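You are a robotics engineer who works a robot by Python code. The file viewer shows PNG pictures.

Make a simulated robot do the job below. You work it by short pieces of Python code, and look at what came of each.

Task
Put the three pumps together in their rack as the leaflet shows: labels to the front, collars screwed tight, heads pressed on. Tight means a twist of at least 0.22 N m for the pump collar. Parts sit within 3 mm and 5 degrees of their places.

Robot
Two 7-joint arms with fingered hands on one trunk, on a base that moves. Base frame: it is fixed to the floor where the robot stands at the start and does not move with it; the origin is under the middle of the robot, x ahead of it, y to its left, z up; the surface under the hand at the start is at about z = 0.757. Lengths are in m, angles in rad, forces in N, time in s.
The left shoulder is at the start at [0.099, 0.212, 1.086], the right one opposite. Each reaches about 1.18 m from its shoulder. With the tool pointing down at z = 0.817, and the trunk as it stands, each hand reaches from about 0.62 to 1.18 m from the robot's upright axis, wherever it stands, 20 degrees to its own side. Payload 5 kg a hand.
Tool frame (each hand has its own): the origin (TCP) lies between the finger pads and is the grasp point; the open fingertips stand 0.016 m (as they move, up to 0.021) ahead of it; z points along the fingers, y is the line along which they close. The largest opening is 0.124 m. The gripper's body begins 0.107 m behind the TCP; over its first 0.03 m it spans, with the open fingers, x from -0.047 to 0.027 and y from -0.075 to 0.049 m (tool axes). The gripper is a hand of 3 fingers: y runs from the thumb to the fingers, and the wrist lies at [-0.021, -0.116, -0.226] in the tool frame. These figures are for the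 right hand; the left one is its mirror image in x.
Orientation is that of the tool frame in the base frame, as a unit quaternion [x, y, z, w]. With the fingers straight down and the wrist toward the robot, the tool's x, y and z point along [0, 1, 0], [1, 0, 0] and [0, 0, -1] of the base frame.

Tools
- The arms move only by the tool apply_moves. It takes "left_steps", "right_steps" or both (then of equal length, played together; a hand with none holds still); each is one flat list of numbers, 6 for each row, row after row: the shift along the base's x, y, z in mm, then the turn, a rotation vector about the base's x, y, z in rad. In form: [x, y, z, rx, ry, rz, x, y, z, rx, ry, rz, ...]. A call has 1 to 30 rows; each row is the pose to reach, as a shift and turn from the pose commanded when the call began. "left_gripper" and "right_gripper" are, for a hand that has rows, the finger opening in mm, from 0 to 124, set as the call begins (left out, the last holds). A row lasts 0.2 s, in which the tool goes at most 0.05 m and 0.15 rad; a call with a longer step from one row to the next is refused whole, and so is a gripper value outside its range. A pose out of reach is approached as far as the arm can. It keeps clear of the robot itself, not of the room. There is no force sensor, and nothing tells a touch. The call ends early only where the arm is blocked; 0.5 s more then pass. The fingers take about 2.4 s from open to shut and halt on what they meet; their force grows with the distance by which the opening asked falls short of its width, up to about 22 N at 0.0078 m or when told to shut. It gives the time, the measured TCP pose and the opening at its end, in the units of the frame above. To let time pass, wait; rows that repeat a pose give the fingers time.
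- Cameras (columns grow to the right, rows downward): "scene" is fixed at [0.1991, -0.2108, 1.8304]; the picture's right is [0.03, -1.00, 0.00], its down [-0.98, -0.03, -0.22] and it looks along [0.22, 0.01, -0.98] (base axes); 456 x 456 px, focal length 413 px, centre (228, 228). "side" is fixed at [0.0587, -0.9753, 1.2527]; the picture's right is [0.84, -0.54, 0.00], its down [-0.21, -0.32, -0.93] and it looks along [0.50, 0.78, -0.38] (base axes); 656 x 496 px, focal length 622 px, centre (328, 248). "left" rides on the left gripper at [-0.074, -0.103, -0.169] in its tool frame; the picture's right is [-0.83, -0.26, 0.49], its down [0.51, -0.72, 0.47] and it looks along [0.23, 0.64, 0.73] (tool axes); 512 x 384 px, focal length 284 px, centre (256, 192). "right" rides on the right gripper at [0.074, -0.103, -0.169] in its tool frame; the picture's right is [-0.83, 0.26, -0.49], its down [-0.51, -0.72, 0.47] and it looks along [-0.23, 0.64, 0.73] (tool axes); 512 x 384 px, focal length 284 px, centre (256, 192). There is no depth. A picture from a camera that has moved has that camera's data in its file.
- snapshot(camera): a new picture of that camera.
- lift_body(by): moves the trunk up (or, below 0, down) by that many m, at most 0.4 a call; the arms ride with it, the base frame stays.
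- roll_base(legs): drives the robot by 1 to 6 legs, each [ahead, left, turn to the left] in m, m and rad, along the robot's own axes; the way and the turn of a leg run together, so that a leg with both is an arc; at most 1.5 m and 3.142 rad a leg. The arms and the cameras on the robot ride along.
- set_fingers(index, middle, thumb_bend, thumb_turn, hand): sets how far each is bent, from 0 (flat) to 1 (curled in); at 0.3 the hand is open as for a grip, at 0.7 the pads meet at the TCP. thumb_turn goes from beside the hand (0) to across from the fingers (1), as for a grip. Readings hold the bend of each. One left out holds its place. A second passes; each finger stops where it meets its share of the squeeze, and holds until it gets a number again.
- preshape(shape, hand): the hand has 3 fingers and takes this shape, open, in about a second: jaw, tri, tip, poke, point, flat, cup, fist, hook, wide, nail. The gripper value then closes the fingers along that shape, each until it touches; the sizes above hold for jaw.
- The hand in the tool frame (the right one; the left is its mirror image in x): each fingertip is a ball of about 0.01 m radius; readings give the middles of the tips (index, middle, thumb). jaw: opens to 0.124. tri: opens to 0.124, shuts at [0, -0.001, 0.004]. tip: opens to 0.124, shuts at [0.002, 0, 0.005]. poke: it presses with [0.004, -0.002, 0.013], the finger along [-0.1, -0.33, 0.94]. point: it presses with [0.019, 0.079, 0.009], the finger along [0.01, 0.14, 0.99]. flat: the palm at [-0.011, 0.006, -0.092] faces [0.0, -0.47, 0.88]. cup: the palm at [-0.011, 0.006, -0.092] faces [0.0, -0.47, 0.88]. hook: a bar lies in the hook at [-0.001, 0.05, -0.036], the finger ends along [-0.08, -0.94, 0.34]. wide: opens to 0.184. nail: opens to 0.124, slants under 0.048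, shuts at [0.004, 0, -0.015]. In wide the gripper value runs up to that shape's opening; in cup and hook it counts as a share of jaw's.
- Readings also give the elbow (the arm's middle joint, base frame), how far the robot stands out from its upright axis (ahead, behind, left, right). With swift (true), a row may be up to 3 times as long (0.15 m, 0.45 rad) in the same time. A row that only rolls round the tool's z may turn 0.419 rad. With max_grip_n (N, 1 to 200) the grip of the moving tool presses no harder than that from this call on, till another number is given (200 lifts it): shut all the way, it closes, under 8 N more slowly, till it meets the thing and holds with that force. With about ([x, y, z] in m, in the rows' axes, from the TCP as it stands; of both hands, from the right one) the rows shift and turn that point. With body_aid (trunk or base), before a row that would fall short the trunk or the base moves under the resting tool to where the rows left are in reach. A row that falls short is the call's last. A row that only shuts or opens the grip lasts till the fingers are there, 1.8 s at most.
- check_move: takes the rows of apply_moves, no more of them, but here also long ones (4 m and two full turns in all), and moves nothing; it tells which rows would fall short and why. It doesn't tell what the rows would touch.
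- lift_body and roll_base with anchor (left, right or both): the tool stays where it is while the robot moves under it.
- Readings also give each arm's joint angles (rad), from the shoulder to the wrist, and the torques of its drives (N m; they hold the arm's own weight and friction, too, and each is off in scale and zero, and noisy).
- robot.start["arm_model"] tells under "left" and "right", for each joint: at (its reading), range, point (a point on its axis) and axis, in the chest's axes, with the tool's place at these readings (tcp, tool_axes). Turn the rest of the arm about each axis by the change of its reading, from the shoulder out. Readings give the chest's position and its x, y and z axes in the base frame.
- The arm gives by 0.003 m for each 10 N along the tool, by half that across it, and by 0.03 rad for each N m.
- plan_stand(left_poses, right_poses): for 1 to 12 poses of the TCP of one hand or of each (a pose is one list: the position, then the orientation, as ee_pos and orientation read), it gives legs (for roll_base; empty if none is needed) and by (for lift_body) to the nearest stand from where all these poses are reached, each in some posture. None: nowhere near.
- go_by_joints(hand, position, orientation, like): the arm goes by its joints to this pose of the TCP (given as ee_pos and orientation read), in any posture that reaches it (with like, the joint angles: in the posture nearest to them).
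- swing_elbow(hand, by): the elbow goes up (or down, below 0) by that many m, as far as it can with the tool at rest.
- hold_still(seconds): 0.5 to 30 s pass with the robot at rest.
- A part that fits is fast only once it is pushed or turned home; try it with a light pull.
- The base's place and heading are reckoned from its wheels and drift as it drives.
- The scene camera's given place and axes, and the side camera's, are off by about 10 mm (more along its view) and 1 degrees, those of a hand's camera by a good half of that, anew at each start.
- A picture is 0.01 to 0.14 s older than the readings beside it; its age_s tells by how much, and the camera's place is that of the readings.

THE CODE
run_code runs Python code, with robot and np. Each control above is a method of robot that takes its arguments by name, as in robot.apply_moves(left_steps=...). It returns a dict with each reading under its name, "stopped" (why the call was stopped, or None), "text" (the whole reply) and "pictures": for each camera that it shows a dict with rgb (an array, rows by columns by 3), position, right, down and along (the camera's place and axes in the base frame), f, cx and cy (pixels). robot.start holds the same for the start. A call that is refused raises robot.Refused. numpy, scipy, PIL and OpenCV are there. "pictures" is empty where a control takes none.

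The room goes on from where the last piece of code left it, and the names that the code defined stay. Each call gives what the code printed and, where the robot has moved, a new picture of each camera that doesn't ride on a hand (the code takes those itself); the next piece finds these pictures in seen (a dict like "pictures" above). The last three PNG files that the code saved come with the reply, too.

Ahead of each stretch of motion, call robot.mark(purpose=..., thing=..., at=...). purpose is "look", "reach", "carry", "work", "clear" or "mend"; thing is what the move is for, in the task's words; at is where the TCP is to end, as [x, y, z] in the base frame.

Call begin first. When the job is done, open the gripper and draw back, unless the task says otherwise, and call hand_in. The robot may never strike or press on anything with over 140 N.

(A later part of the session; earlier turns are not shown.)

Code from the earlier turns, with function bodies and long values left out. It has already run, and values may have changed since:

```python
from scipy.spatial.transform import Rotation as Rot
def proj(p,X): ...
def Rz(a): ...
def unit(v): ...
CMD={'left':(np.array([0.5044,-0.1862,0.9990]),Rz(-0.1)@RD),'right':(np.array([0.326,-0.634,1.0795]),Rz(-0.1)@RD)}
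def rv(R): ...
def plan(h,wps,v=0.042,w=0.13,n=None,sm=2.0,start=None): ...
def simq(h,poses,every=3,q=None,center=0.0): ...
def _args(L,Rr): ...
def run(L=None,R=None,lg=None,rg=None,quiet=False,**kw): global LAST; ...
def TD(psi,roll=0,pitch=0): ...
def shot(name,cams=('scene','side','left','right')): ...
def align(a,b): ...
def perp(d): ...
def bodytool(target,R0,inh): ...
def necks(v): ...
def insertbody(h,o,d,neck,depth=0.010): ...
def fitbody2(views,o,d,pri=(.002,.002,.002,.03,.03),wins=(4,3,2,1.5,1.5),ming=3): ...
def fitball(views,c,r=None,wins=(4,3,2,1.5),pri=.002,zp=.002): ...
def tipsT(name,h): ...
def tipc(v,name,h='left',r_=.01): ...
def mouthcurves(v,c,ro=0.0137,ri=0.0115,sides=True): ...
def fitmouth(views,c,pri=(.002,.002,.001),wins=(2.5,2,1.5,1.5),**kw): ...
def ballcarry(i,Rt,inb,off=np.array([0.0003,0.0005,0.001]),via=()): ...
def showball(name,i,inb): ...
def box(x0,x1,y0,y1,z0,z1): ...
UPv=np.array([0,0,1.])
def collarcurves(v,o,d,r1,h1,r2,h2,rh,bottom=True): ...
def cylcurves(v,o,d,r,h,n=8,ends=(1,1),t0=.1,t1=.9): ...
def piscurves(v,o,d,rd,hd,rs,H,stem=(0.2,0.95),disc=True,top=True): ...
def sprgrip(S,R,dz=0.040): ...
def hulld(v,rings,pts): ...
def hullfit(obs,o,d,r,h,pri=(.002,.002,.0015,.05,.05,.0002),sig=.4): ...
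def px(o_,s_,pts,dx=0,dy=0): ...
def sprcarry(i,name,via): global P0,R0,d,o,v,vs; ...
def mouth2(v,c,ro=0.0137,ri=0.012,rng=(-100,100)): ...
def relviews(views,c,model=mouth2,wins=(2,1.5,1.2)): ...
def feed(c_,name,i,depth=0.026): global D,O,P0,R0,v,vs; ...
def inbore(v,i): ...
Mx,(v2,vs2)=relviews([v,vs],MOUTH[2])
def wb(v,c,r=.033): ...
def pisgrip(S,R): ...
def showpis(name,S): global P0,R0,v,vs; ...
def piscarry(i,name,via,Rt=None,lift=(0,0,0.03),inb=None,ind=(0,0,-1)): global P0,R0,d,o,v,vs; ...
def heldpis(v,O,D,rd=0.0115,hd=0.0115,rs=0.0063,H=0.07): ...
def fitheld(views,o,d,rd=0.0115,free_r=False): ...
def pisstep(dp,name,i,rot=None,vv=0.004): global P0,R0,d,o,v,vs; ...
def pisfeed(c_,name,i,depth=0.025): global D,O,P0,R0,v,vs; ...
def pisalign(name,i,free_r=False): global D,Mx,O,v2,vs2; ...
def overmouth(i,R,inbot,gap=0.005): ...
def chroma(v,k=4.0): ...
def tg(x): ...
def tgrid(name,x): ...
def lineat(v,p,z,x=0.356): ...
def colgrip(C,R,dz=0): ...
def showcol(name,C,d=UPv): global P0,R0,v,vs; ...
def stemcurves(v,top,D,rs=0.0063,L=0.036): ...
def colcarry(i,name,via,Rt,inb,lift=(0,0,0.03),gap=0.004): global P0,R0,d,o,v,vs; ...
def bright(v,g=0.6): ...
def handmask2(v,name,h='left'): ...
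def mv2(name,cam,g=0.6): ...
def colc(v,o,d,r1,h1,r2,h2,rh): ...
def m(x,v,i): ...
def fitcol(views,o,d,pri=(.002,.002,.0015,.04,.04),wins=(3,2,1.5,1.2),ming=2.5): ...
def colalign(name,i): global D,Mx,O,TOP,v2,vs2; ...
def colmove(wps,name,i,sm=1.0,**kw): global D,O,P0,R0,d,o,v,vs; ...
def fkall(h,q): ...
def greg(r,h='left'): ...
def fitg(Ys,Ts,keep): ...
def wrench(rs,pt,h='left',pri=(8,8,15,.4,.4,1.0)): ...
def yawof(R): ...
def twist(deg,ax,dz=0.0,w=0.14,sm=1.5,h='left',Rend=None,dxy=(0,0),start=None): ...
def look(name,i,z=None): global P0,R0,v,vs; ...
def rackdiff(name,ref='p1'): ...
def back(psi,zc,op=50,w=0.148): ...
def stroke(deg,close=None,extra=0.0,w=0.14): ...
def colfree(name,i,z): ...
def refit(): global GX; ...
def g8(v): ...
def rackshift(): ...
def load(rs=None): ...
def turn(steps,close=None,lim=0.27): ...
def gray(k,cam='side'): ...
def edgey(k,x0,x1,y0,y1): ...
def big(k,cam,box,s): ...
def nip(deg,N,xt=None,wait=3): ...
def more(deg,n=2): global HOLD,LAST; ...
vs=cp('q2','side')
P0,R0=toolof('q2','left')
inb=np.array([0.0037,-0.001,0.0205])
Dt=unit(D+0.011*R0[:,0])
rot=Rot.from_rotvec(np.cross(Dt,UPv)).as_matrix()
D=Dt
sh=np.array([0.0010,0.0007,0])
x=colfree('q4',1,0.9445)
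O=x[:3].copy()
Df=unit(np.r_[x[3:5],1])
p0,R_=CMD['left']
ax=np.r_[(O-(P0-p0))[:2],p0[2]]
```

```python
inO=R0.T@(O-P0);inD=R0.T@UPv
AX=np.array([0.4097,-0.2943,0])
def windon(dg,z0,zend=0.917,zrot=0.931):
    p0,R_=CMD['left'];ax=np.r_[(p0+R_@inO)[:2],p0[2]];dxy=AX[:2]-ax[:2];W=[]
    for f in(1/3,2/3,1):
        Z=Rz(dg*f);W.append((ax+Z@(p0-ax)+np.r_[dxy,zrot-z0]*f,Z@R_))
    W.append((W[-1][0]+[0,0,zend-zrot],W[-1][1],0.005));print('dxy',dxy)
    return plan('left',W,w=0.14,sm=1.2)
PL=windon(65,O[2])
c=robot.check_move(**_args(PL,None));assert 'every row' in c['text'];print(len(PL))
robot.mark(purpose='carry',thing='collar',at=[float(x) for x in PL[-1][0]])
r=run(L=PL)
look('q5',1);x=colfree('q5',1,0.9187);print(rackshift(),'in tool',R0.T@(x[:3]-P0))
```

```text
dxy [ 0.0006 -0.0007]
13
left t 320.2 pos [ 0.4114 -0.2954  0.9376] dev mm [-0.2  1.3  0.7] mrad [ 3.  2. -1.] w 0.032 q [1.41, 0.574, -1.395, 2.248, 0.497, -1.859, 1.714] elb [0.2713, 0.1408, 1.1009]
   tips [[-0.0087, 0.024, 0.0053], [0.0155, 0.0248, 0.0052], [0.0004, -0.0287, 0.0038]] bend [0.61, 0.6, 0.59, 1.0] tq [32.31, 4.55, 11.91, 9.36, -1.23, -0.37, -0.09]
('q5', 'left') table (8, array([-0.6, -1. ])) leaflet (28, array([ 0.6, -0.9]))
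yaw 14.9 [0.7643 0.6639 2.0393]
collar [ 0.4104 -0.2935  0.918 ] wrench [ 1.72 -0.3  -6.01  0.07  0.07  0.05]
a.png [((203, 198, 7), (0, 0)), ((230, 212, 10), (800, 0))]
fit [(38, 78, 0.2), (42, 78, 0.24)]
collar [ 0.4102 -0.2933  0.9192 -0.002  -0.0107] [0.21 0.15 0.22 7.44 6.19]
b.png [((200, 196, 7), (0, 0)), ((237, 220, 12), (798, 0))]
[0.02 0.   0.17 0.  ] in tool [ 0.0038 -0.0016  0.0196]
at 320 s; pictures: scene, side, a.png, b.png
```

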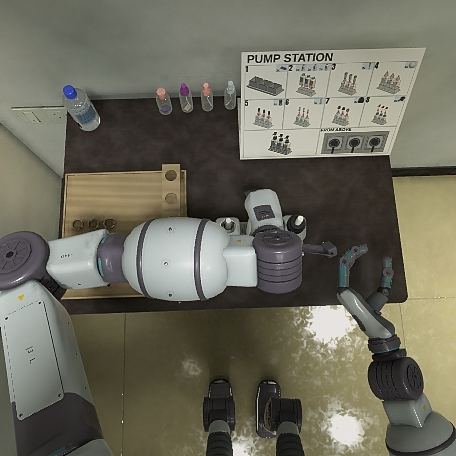

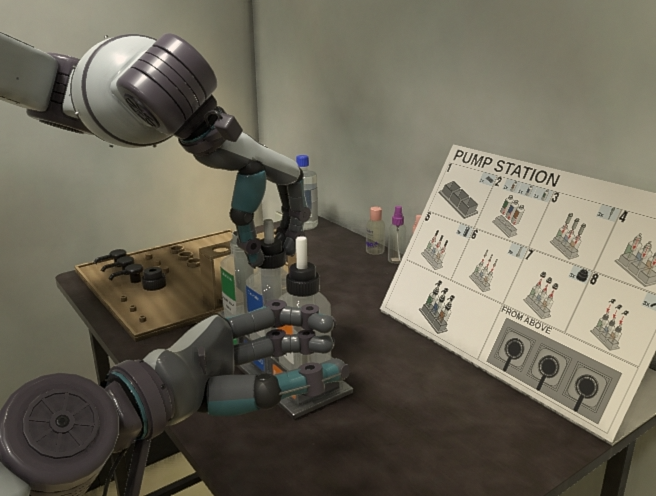

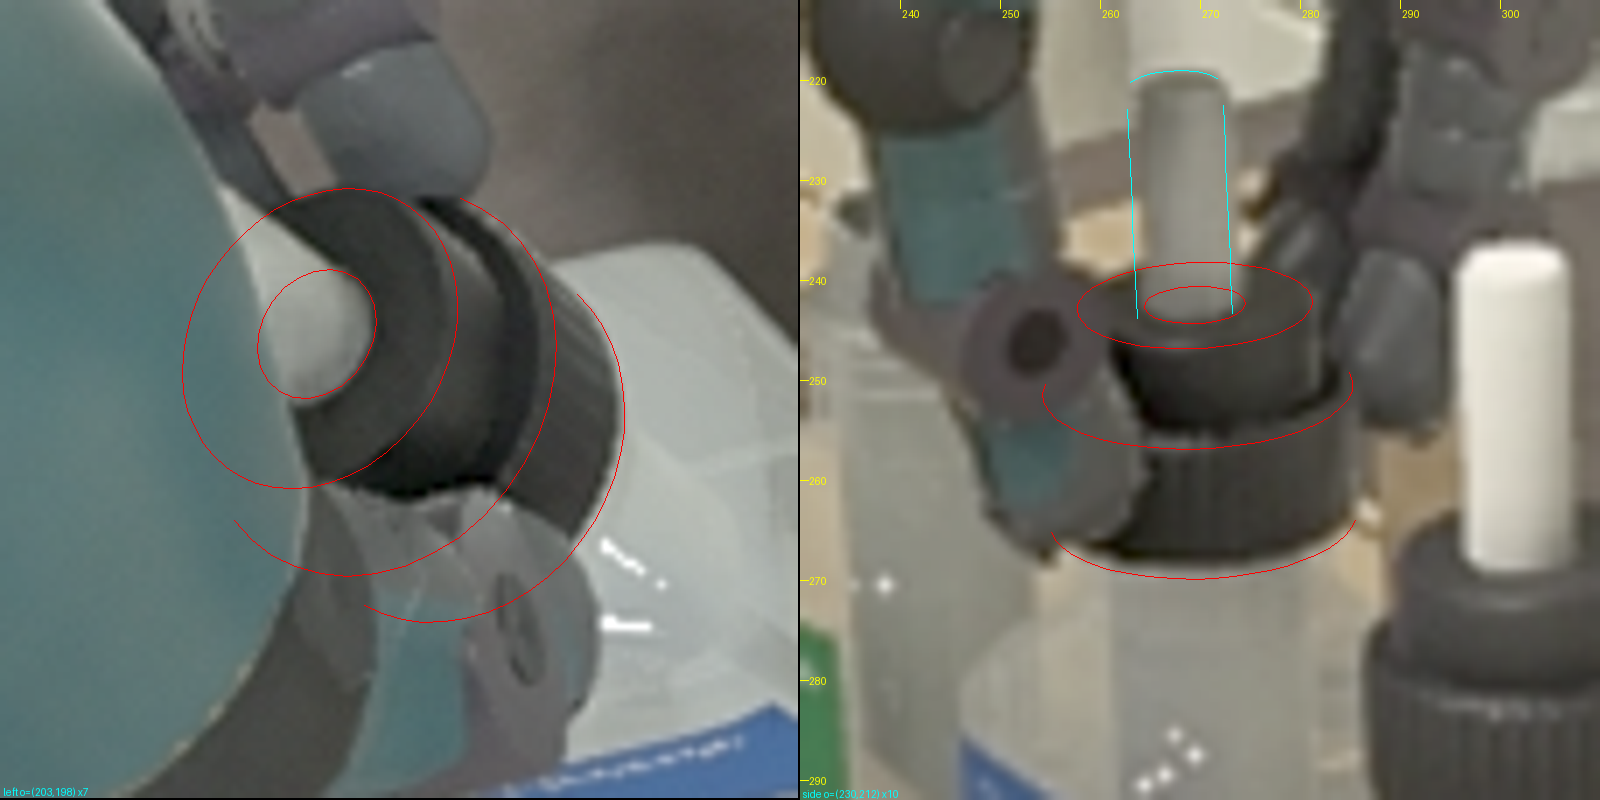

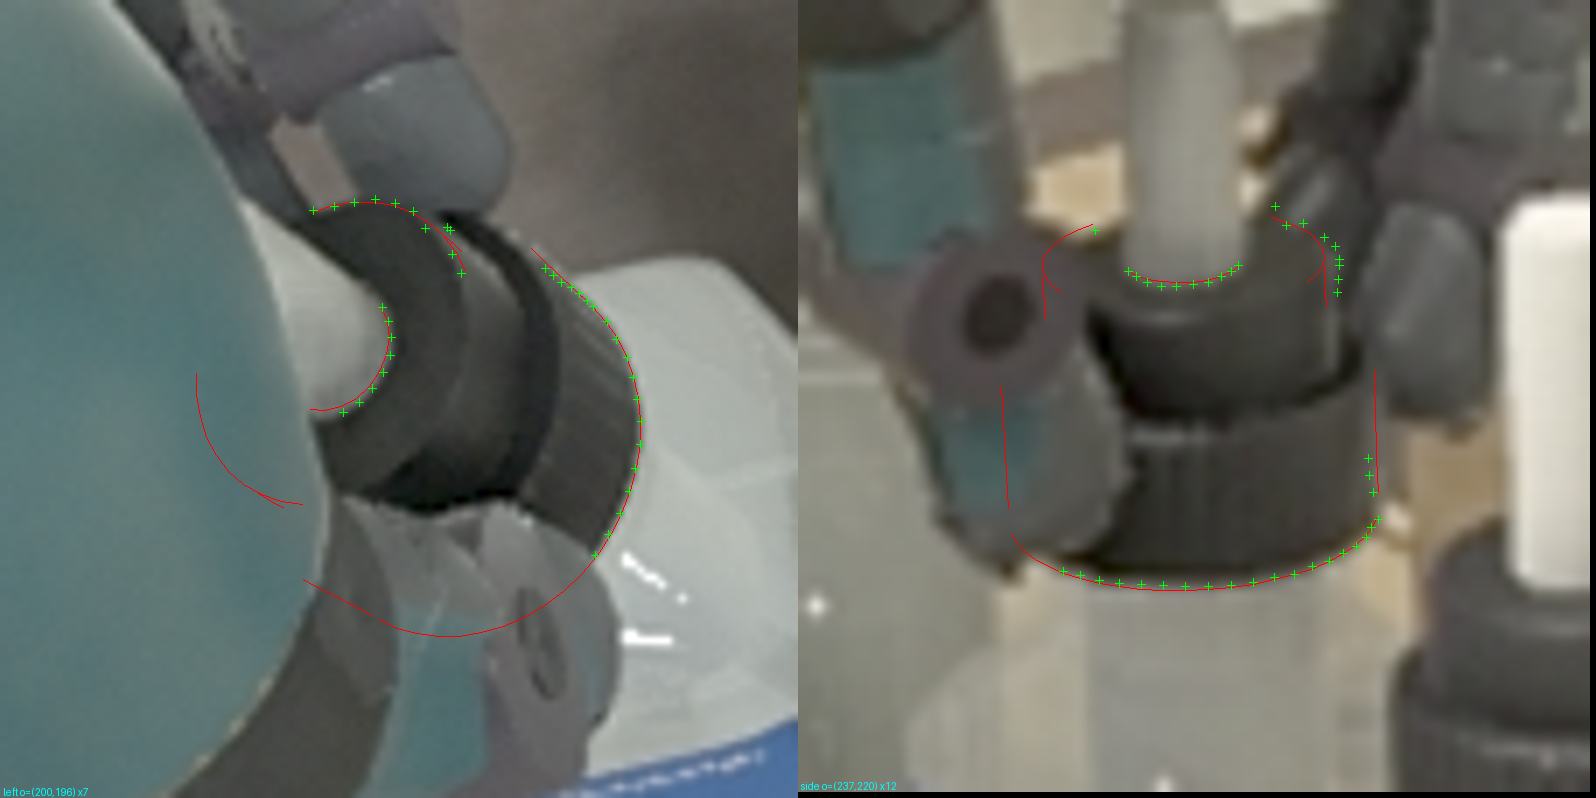

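```python
print(yawof(CMD['left'][1]))
r=stroke(100,extra=0.001);print(np.round(load()[0],2),rackshift())
look('q6',1);x=colfree('q6',1,0.917);print('in tool',R0.T@(x[:3]-P0))
```

```text
15.005166197228775
left t 323.3 pos [ 0.4067 -0.2953  0.9378] dev mm [-0.3  0.5  2.8] mrad [ 1. -7.  3.] w 0.0319 q [1.653, 0.801, -1.557, 2.03, 1.534, -0.869, -0.321] elb [0.248, 0.2282, 1.2053]
   tips [[-0.0087, 0.024, 0.0053], [0.0155, 0.0248, 0.0052], [-0.0016, -0.0284, 0.004]] bend [0.61, 0.6, 0.59, 1.0] tq [33.96, 4.55, 14.3, 8.16, -0.12, 0.0, -0.12]
rows 14 took 3.1
[-0.24 -0.42 -4.62  0.33  0.05 -0.05] [ 0.02  0.    0.16 -0.01]
('q6', 'left') table (12, array([-0.5, -1.4])) leaflet (5, array([ 1. , -2.3]))
yaw -84.8 [0.4526 0.5189 2.4154]
collar [ 0.4103 -0.2938  0.9165] wrench [-0.24 -0.42 -4.62  0.33  0.05 -0.05]
a.png [((203, 198, 7), (0, 0)), ((230, 212, 10), (800, 0))]
fit [(34, 78, 0.15), (38, 78, 0.14)]
collar [ 0.4106 -0.2941  0.9175 -0.01    0.0085] [0.12 0.2  0.17 5.75 7.25]
b.png [((200, 195, 7), (0, 0)), ((237, 221, 12), (798, 0))]
in tool [ 0.0038 -0.001   0.0198]
at 323 s; pictures: scene, side, a.png, b.png
```

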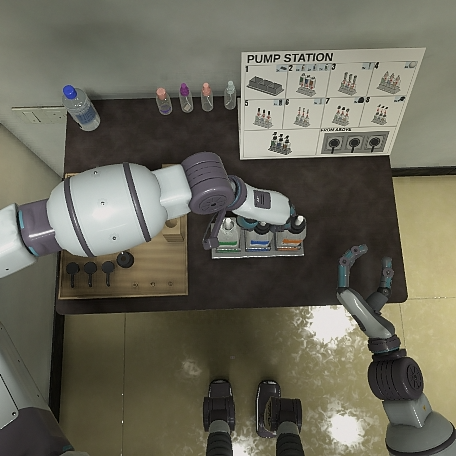

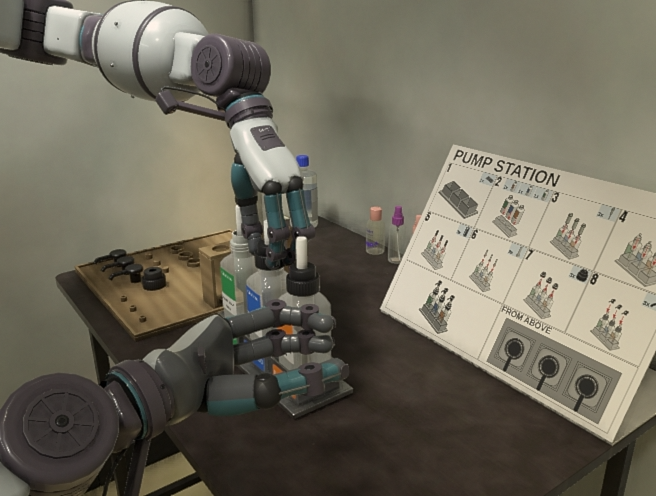

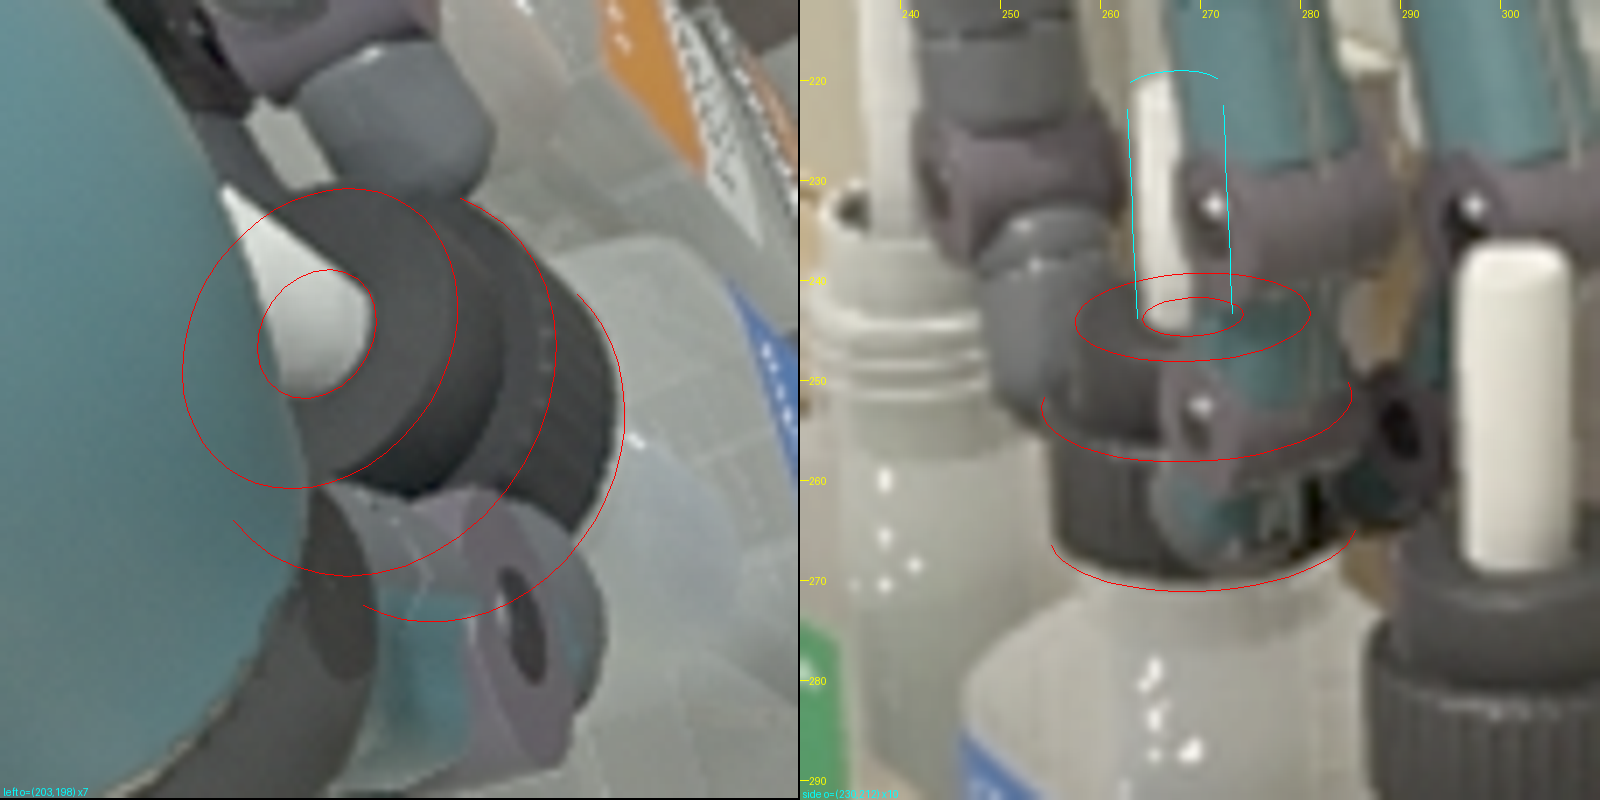

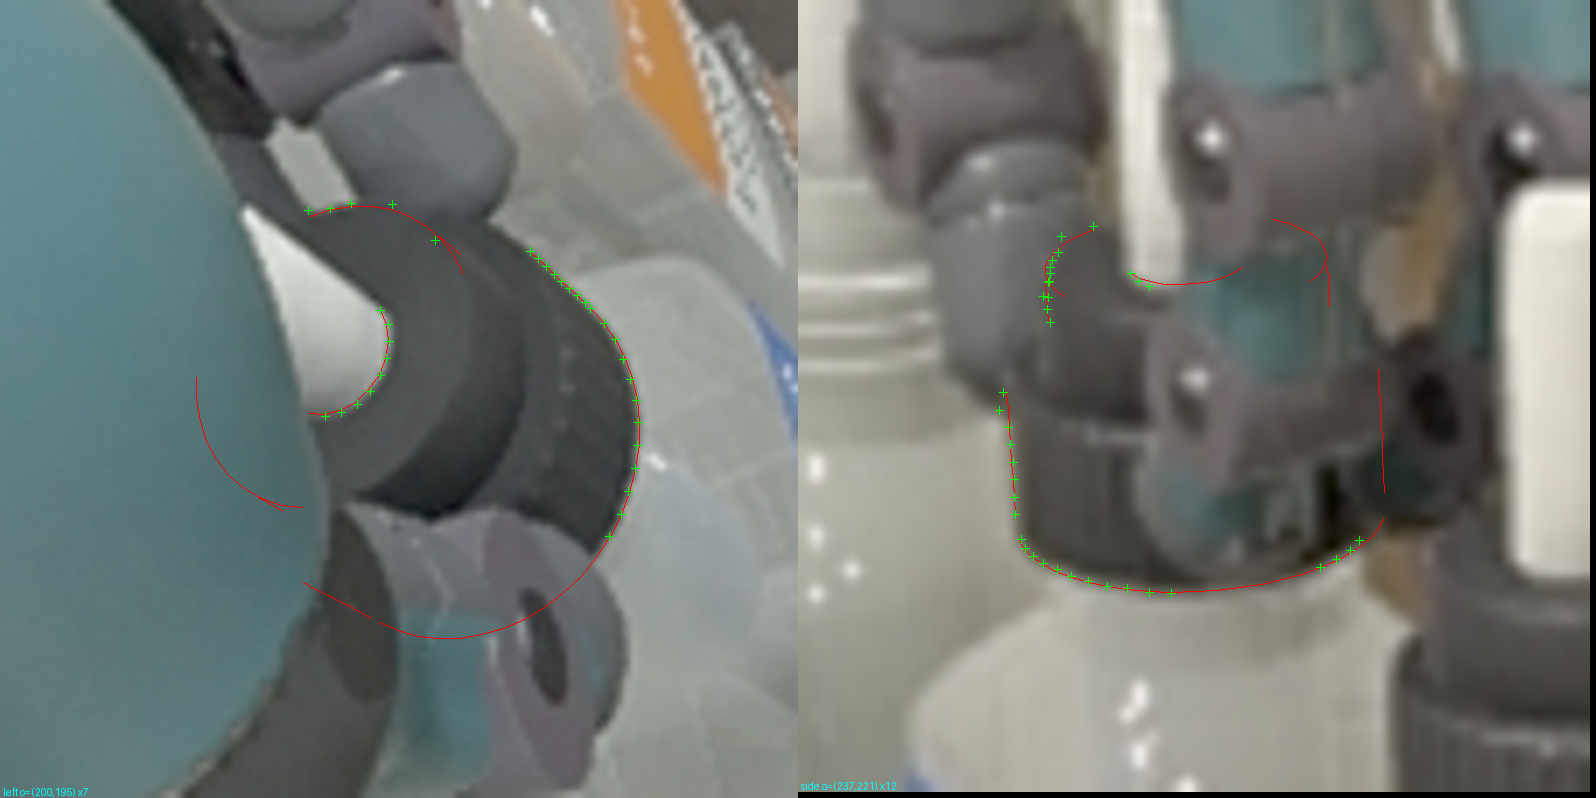

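```python
inO=np.array([0.004,-0.001,0.017]);inD=np.array([0,0,-1.])
r=back(15,0.9333,op=44);print(r['time_s'],r['stopped'],r['left_joint angles'],r['left_gripper_width'],np.round(load()[0],2))
look('q7',1);x=colfree('q7',1,0.917);print('in tool',R0.T@(x[:3]-P0))
EB=lambda k:round(float(edgey(k,264,276,263,277).mean()),2)
print(EB('q5'),EB('q7'))
```

```text
327.6 None [1.44, 0.56, -1.436, 2.229, 0.522, -1.868, 1.735] 0.0428 [ 1.55  0.01 -0.26  0.09  0.03 -0.03]
('q7', 'left') table (6, array([-1.4, -2.6])) leaflet (26, array([-0.1, -2.7]))
yaw 15.3 [0.4264 0.8659 0.6147]
collar [ 0.4101 -0.2935  0.9169] wrench [ 1.55  0.01 -0.26  0.09  0.03 -0.03]
a.png [((200, 196, 7), (0, 0)), ((230, 212, 10), (800, 0))]
fit [(36, 78, 0.24), (45, 78, 0.17)]
collar [ 0.4099 -0.2943  0.9179 -0.0025 -0.0165] [0.2  0.15 0.21 6.95 6.07]
b.png [((198, 194, 7), (0, 0)), ((237, 221, 12), (798, 0))]
in tool [ 0.0033 -0.0014  0.016 ]
269.12 270.48
at 328 s; pictures: scene, side, a.png, b.png
```

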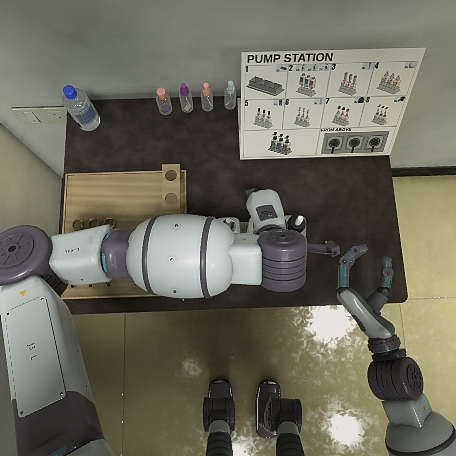

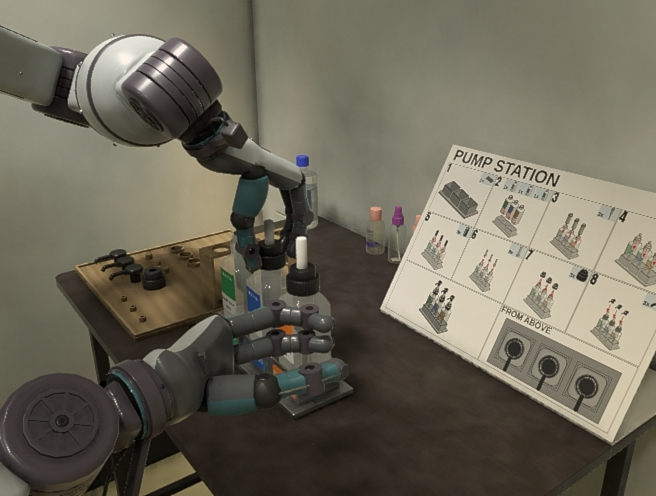

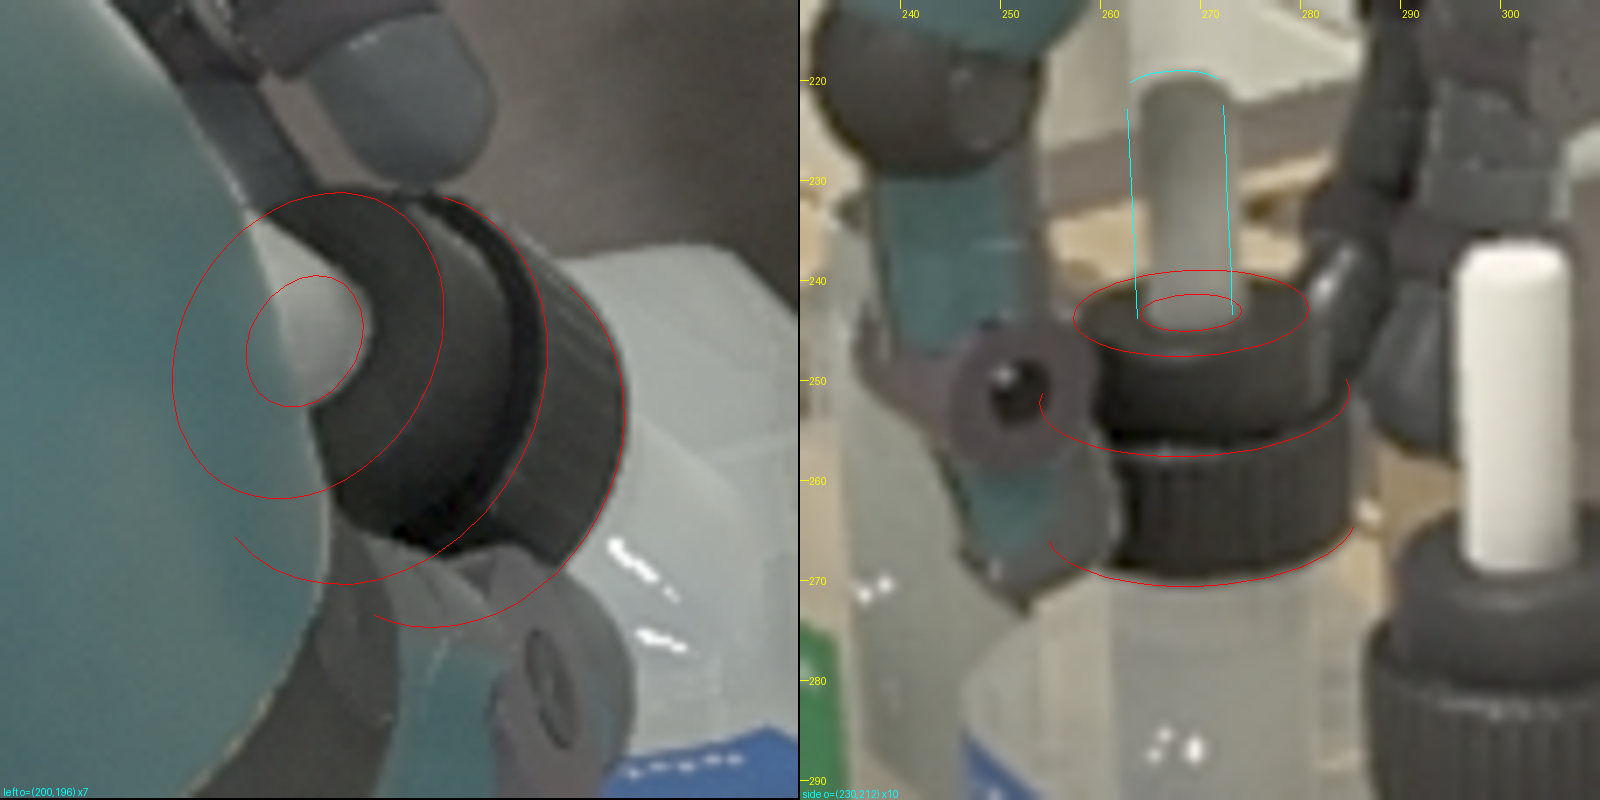

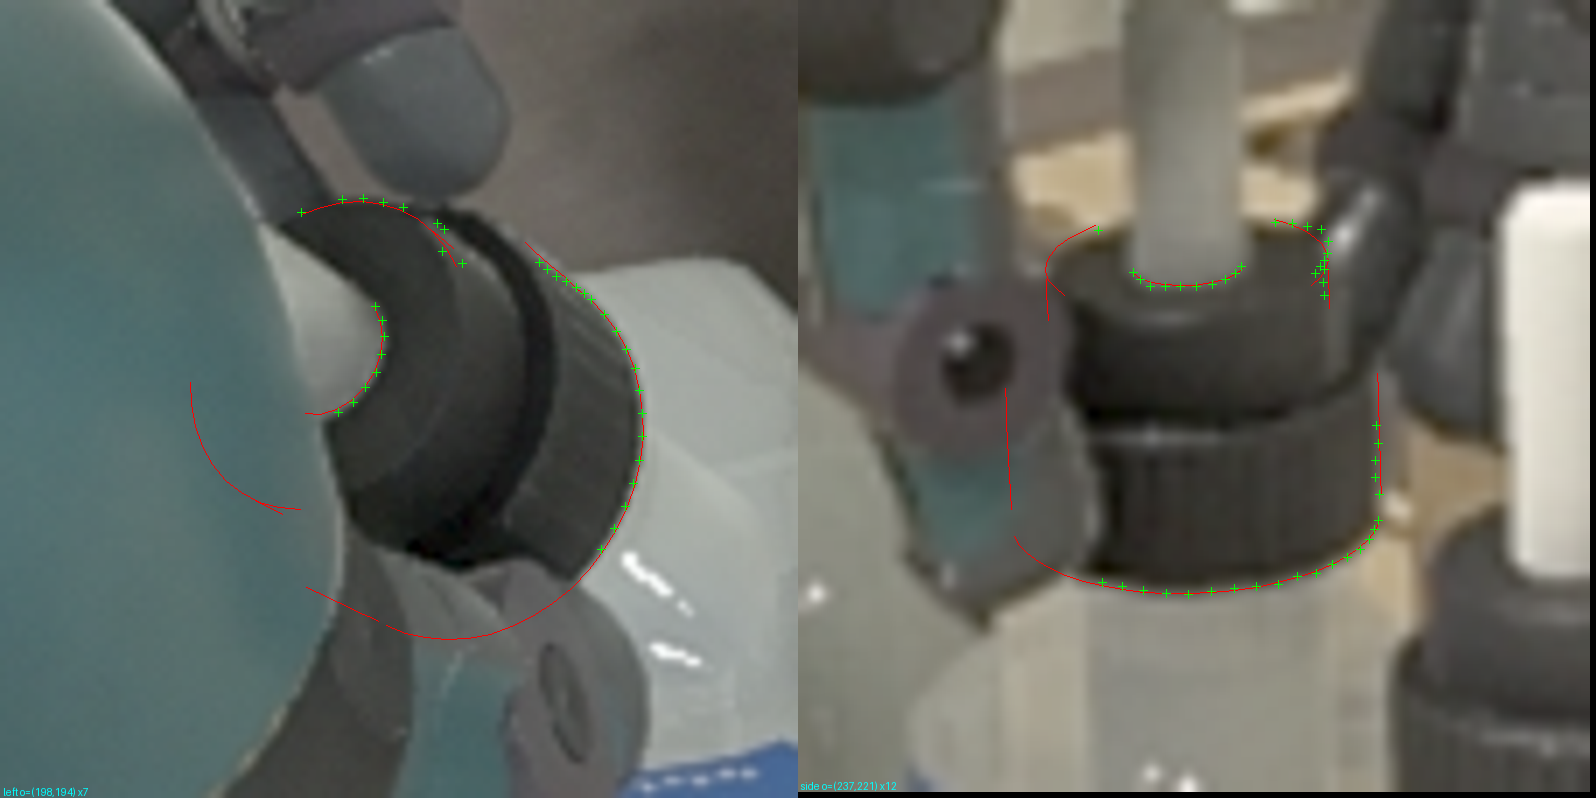

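```python
EB=lambda k:round(float(edgey(k,265,277,264,280).mean()),2)
a_=np.array([0.400,-0.312,0.915]);PPM=float(proj(vs,a_-[0,0,.001])[1]-proj(vs,a_)[1]);print(PPM,EB('q5'),EB('q7'))
def cycle(name,E,hi=15,lo=-85,N=10):
    r=stroke(hi-lo,close=N);w_=load()[0];rk=rackshift();tp=np.array(r['left_fingertips'])
    print('load',np.round(w_,2),'rack',rk)
    if r['stopped'] or w_[5]<-0.45 or np.abs(rk).max()>0.6 or tp[0,1]<0.021 or np.hypot(*w_[:2])>5:print('HALT');return False
    r=back(hi,CMD['left'][0][2],op=44)
    if r['stopped']:return False
    shot(name,('side',));print(name,'t',r['time_s'],'edge',E(name),'q',r['left_joint angles'],'elb',r['left_elbow']);return True
for k in range(4):
    if not cycle('q8%d'%k,EB):break
look('q8',1);x=colfree('q8',1,CMD['left'][0][2]-0.016);print('in tool',R0.T@(x[:3]-P0))
```

```text
0.6891165933727734 269.01 270.34
left t 331.4 pos [ 0.4066 -0.2945  0.9335] dev mm [0.8 1.1 1.1] mrad [-2. -6. -3.] w 0.033 q [1.689, 0.803, -1.623, 2.044, 1.501, -0.82, -0.305] elb [0.2512, 0.2284, 1.2229]
   tips [[-0.0085, 0.0248, 0.0039], [0.0153, 0.0259, 0.0052], [0.0004, -0.0275, 0.0029]] bend [0.6, 0.59, 0.59, 1.0] tq [36.11, 3.55, 17.46, 8.34, 0.29, 0.75, -0.07]
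rows 16 took 3.8
load [ 0.8  -0.7   0.76  0.18  0.43 -0.29] rack [ 0.02 -0.01  0.14  0.01]
q80 t 335.8 edge 271.93 q [1.464, 0.564, -1.459, 2.227, 0.534, -1.855, 1.754] elb [0.285, 0.135, 1.1194]
left t 339.9 pos [ 0.4051 -0.2961  0.9318] dev mm [-0.7 -0.5  0.3] mrad [-4. -0. -1.] w 0.033 q [1.728, 0.801, -1.667, 2.044, 1.518, -0.794, -0.302] elb [0.2518, 0.2271, 1.2293]
   tips [[-0.0088, 0.0255, 0.0053], [0.0152, 0.0262, 0.0049], [-0.0001, -0.0285, 0.0038]] bend [0.6, 0.6, 0.59, 1.0] tq [36.5, 4.2, 17.6, 8.46, 0.29, 0.71, -0.03]
rows 16 took 4.1
load [-0.46  1.2   1.84 -0.08  0.16 -0.1 ] rack [0.04 0.02 0.14 0.01]
q81 t 344.2 edge 272.66 q [1.491, 0.567, -1.487, 2.231, 0.541, -1.84, 1.772] elb [0.2892, 0.1382, 1.128]
left t 348.5 pos [ 0.4049 -0.2959  0.9316] dev mm [-0.9 -0.3  1. ] mrad [-2. -0. -1.] w 0.034 q [1.756, 0.798, -1.7, 2.042, 1.529, -0.773, -0.3] elb [0.2585, 0.2298, 1.2398]
   tips [[-0.0096, 0.0247, 0.0052], [0.0164, 0.0256, 0.0045], [0.0002, -0.0274, 0.0033]] bend [0.6, 0.59, 0.59, 1.0] tq [36.44, 2.93, 16.89, 7.95, 0.06, 0.8, -0.14]
rows 16 took 4.3
load [ 0.5  -0.67  0.01  0.13  0.16 -0.19] rack [ 0.03  0.02  0.15 -0.01]
q82 t 353.0 edge 273.3 q [1.518, 0.565, -1.518, 2.231, 0.559, -1.833, 1.799] elb [0.2917, 0.1363, 1.1369]
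left t 357.1 pos [ 0.4056 -0.296   0.9311] dev mm [-0.2 -0.4  1.4] mrad [-2. -4.  3.] w 0.0336 q [1.796, 0.796, -1.745, 2.049, 1.525, -0.744, -0.283] elb [0.2624, 0.2247, 1.2471]
   tips [[-0.0091, 0.0262, 0.0047], [0.0159, 0.0259, 0.0035], [0.0, -0.0273, 0.0037]] bend [0.6, 0.6, 0.6, 1.0] tq [36.21, 2.36, 17.57, 7.7, 0.27, 0.88, -0.01]
rows 16 took 4.1
load [ 0.53 -0.86  0.81  0.13  0.37 -0.19] rack [0.01 0.   0.16 0.01]
q83 t 361.5 edge 274.04 q [1.539, 0.567, -1.541, 2.225, 0.578, -1.817, 1.808] elb [0.2948, 0.1384, 1.1476]
('q8', 'left') table (6, array([-0.9, -2.8])) leaflet (26, array([ 0.1, -3. ]))
yaw 14.9 [0.6526 1.5242 1.4898]
collar [ 0.4103 -0.2927  0.9142] wrench [ 0.45  0.36 -1.37 -0.15 -0.11  0.  ]
a.png [((200, 196, 7), (0, 0)), ((230, 212, 10), (800, 0))]
fit [(37, 78, 0.15), (49, 78, 0.19)]
collar [ 0.4106 -0.2943  0.9133 -0.0045 -0.012 ] [0.19 0.15 0.21 6.73 6.05]
b.png [((200, 194, 7), (0, 0)), ((237, 224, 12), (798, 0))]
in tool [ 0.0024 -0.0011  0.018 ]
at 361 s; pictures: scene, side, a.png, b.png
```

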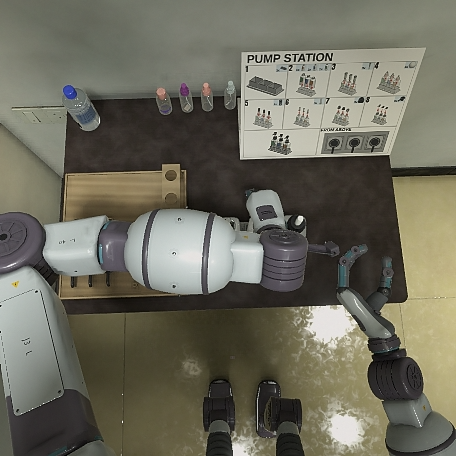

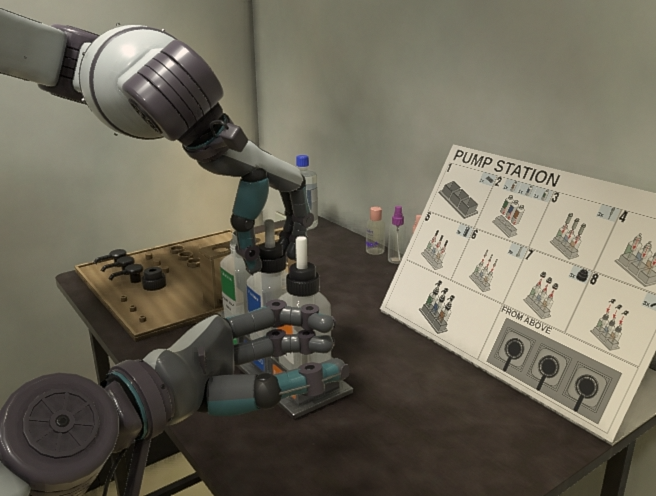

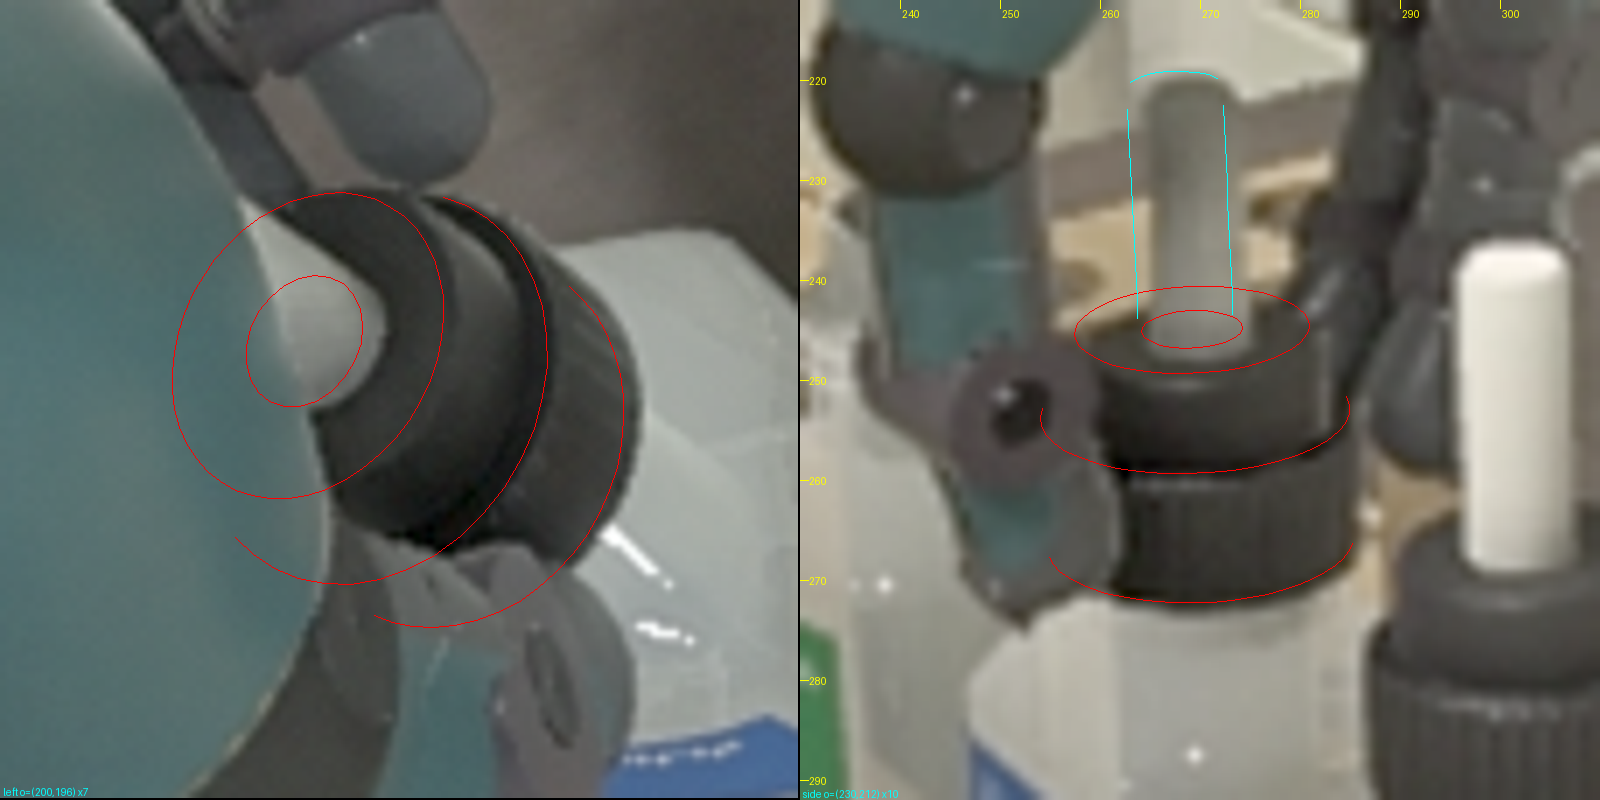

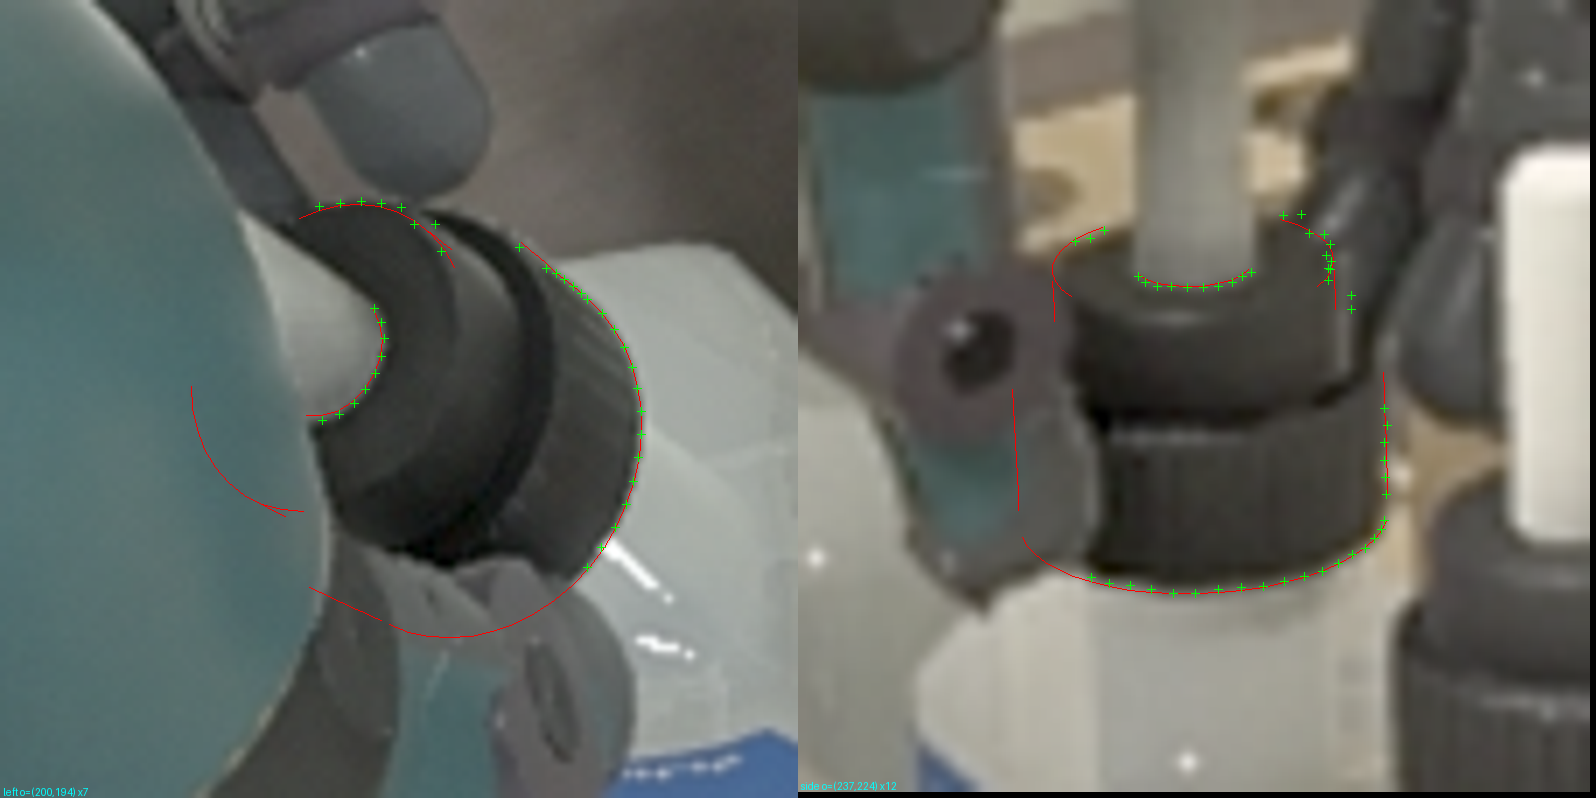

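```python
print(robot.start['arm_model']['left']['range'])
AX=np.array([0.4100,-0.2950,0])
for k in range(2):
    if not cycle('q9%d'%k,EB):break
look('q9',1);x=colfree('q9',1,CMD['left'][0][2]-0.017);print('in tool',R0.T@(x[:3]-P0))
```

```text
[[-1.15192, 2.96706], [-0.40143, 2.56563], [-2.56563, 2.56563], [0.03491, 2.51327], [-2.86234, 2.86234], [-2.00713, 2.00713], [-3.00197, 3.00197]]
left t 365.3 pos [ 0.407  -0.2956  0.9307] dev mm [0.2 0.6 1.8] mrad [-2. -0. -5.] w 0.033 q [1.817, 0.789, -1.775, 2.039, 1.555, -0.724, -0.305] elb [0.2628, 0.2224, 1.2545]
   tips [[-0.0094, 0.0263, 0.0045], [0.0161, 0.0253, 0.005], [-0.0005, -0.028, 0.0037]] bend [0.59, 0.6, 0.59, 1.0] tq [36.63, 2.58, 17.06, 7.53, 0.15, 0.83, -0.07]
rows 16 took 3.8
load [ 0.21 -0.03  0.5  -0.01  0.17 -0.13] rack [0.01 0.   0.15 0.  ]
q90 t 369.6 edge 274.04 q [1.569, 0.567, -1.571, 2.225, 0.592, -1.799, 1.833] elb [0.2984, 0.1365, 1.1544]
left t 373.8 pos [ 0.4058 -0.296   0.9297] dev mm [-0.3  0.3  1.7] mrad [-4. -2. -3.] w 0.0338 q [1.854, 0.784, -1.822, 2.04, 1.562, -0.695, -0.3] elb [0.2632, 0.2253, 1.268]
   tips [[-0.0076, 0.0257, 0.0053], [0.0153, 0.027, 0.005], [0.0003, -0.0275, 0.0035]] bend [0.6, 0.59, 0.59, 1.0] tq [38.45, 1.71, 18.1, 7.71, 0.28, 0.97, -0.05]
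rows 16 took 4.2
load [ 0.03 -0.33  3.56  0.21  0.24 -0.19] rack [ 0.01 -0.    0.15 -0.02]
q91 t 378.2 edge 275.18 q [1.597, 0.567, -1.602, 2.229, 0.599, -1.785, 1.854] elb [0.3015, 0.1366, 1.1628]
('q9', 'left') table (6, array([ 0. , -2.2])) leaflet (26, array([ 0.9, -2.4]))
yaw 14.8 [0.8129 1.3057 0.6565]
collar [ 0.4109 -0.2937  0.9116] wrench [ 0.09 -1.4   1.65  0.42  0.18  0.12]
a.png [((200, 196, 7), (0, 0)), ((230, 212, 10), (800, 0))]
fit [(36, 78, 0.2), (46, 78, 0.13)]
collar [ 0.4099 -0.2945  0.9112 -0.0085 -0.0078] [0.19 0.15 0.21 6.76 6.08]
b.png [((199, 196, 7), (0, 0)), ((237, 225, 12), (798, 0))]
in tool [ 0.0035 -0.0021  0.0174]
at 378 s; pictures: scene, side, a.png, b.png
```

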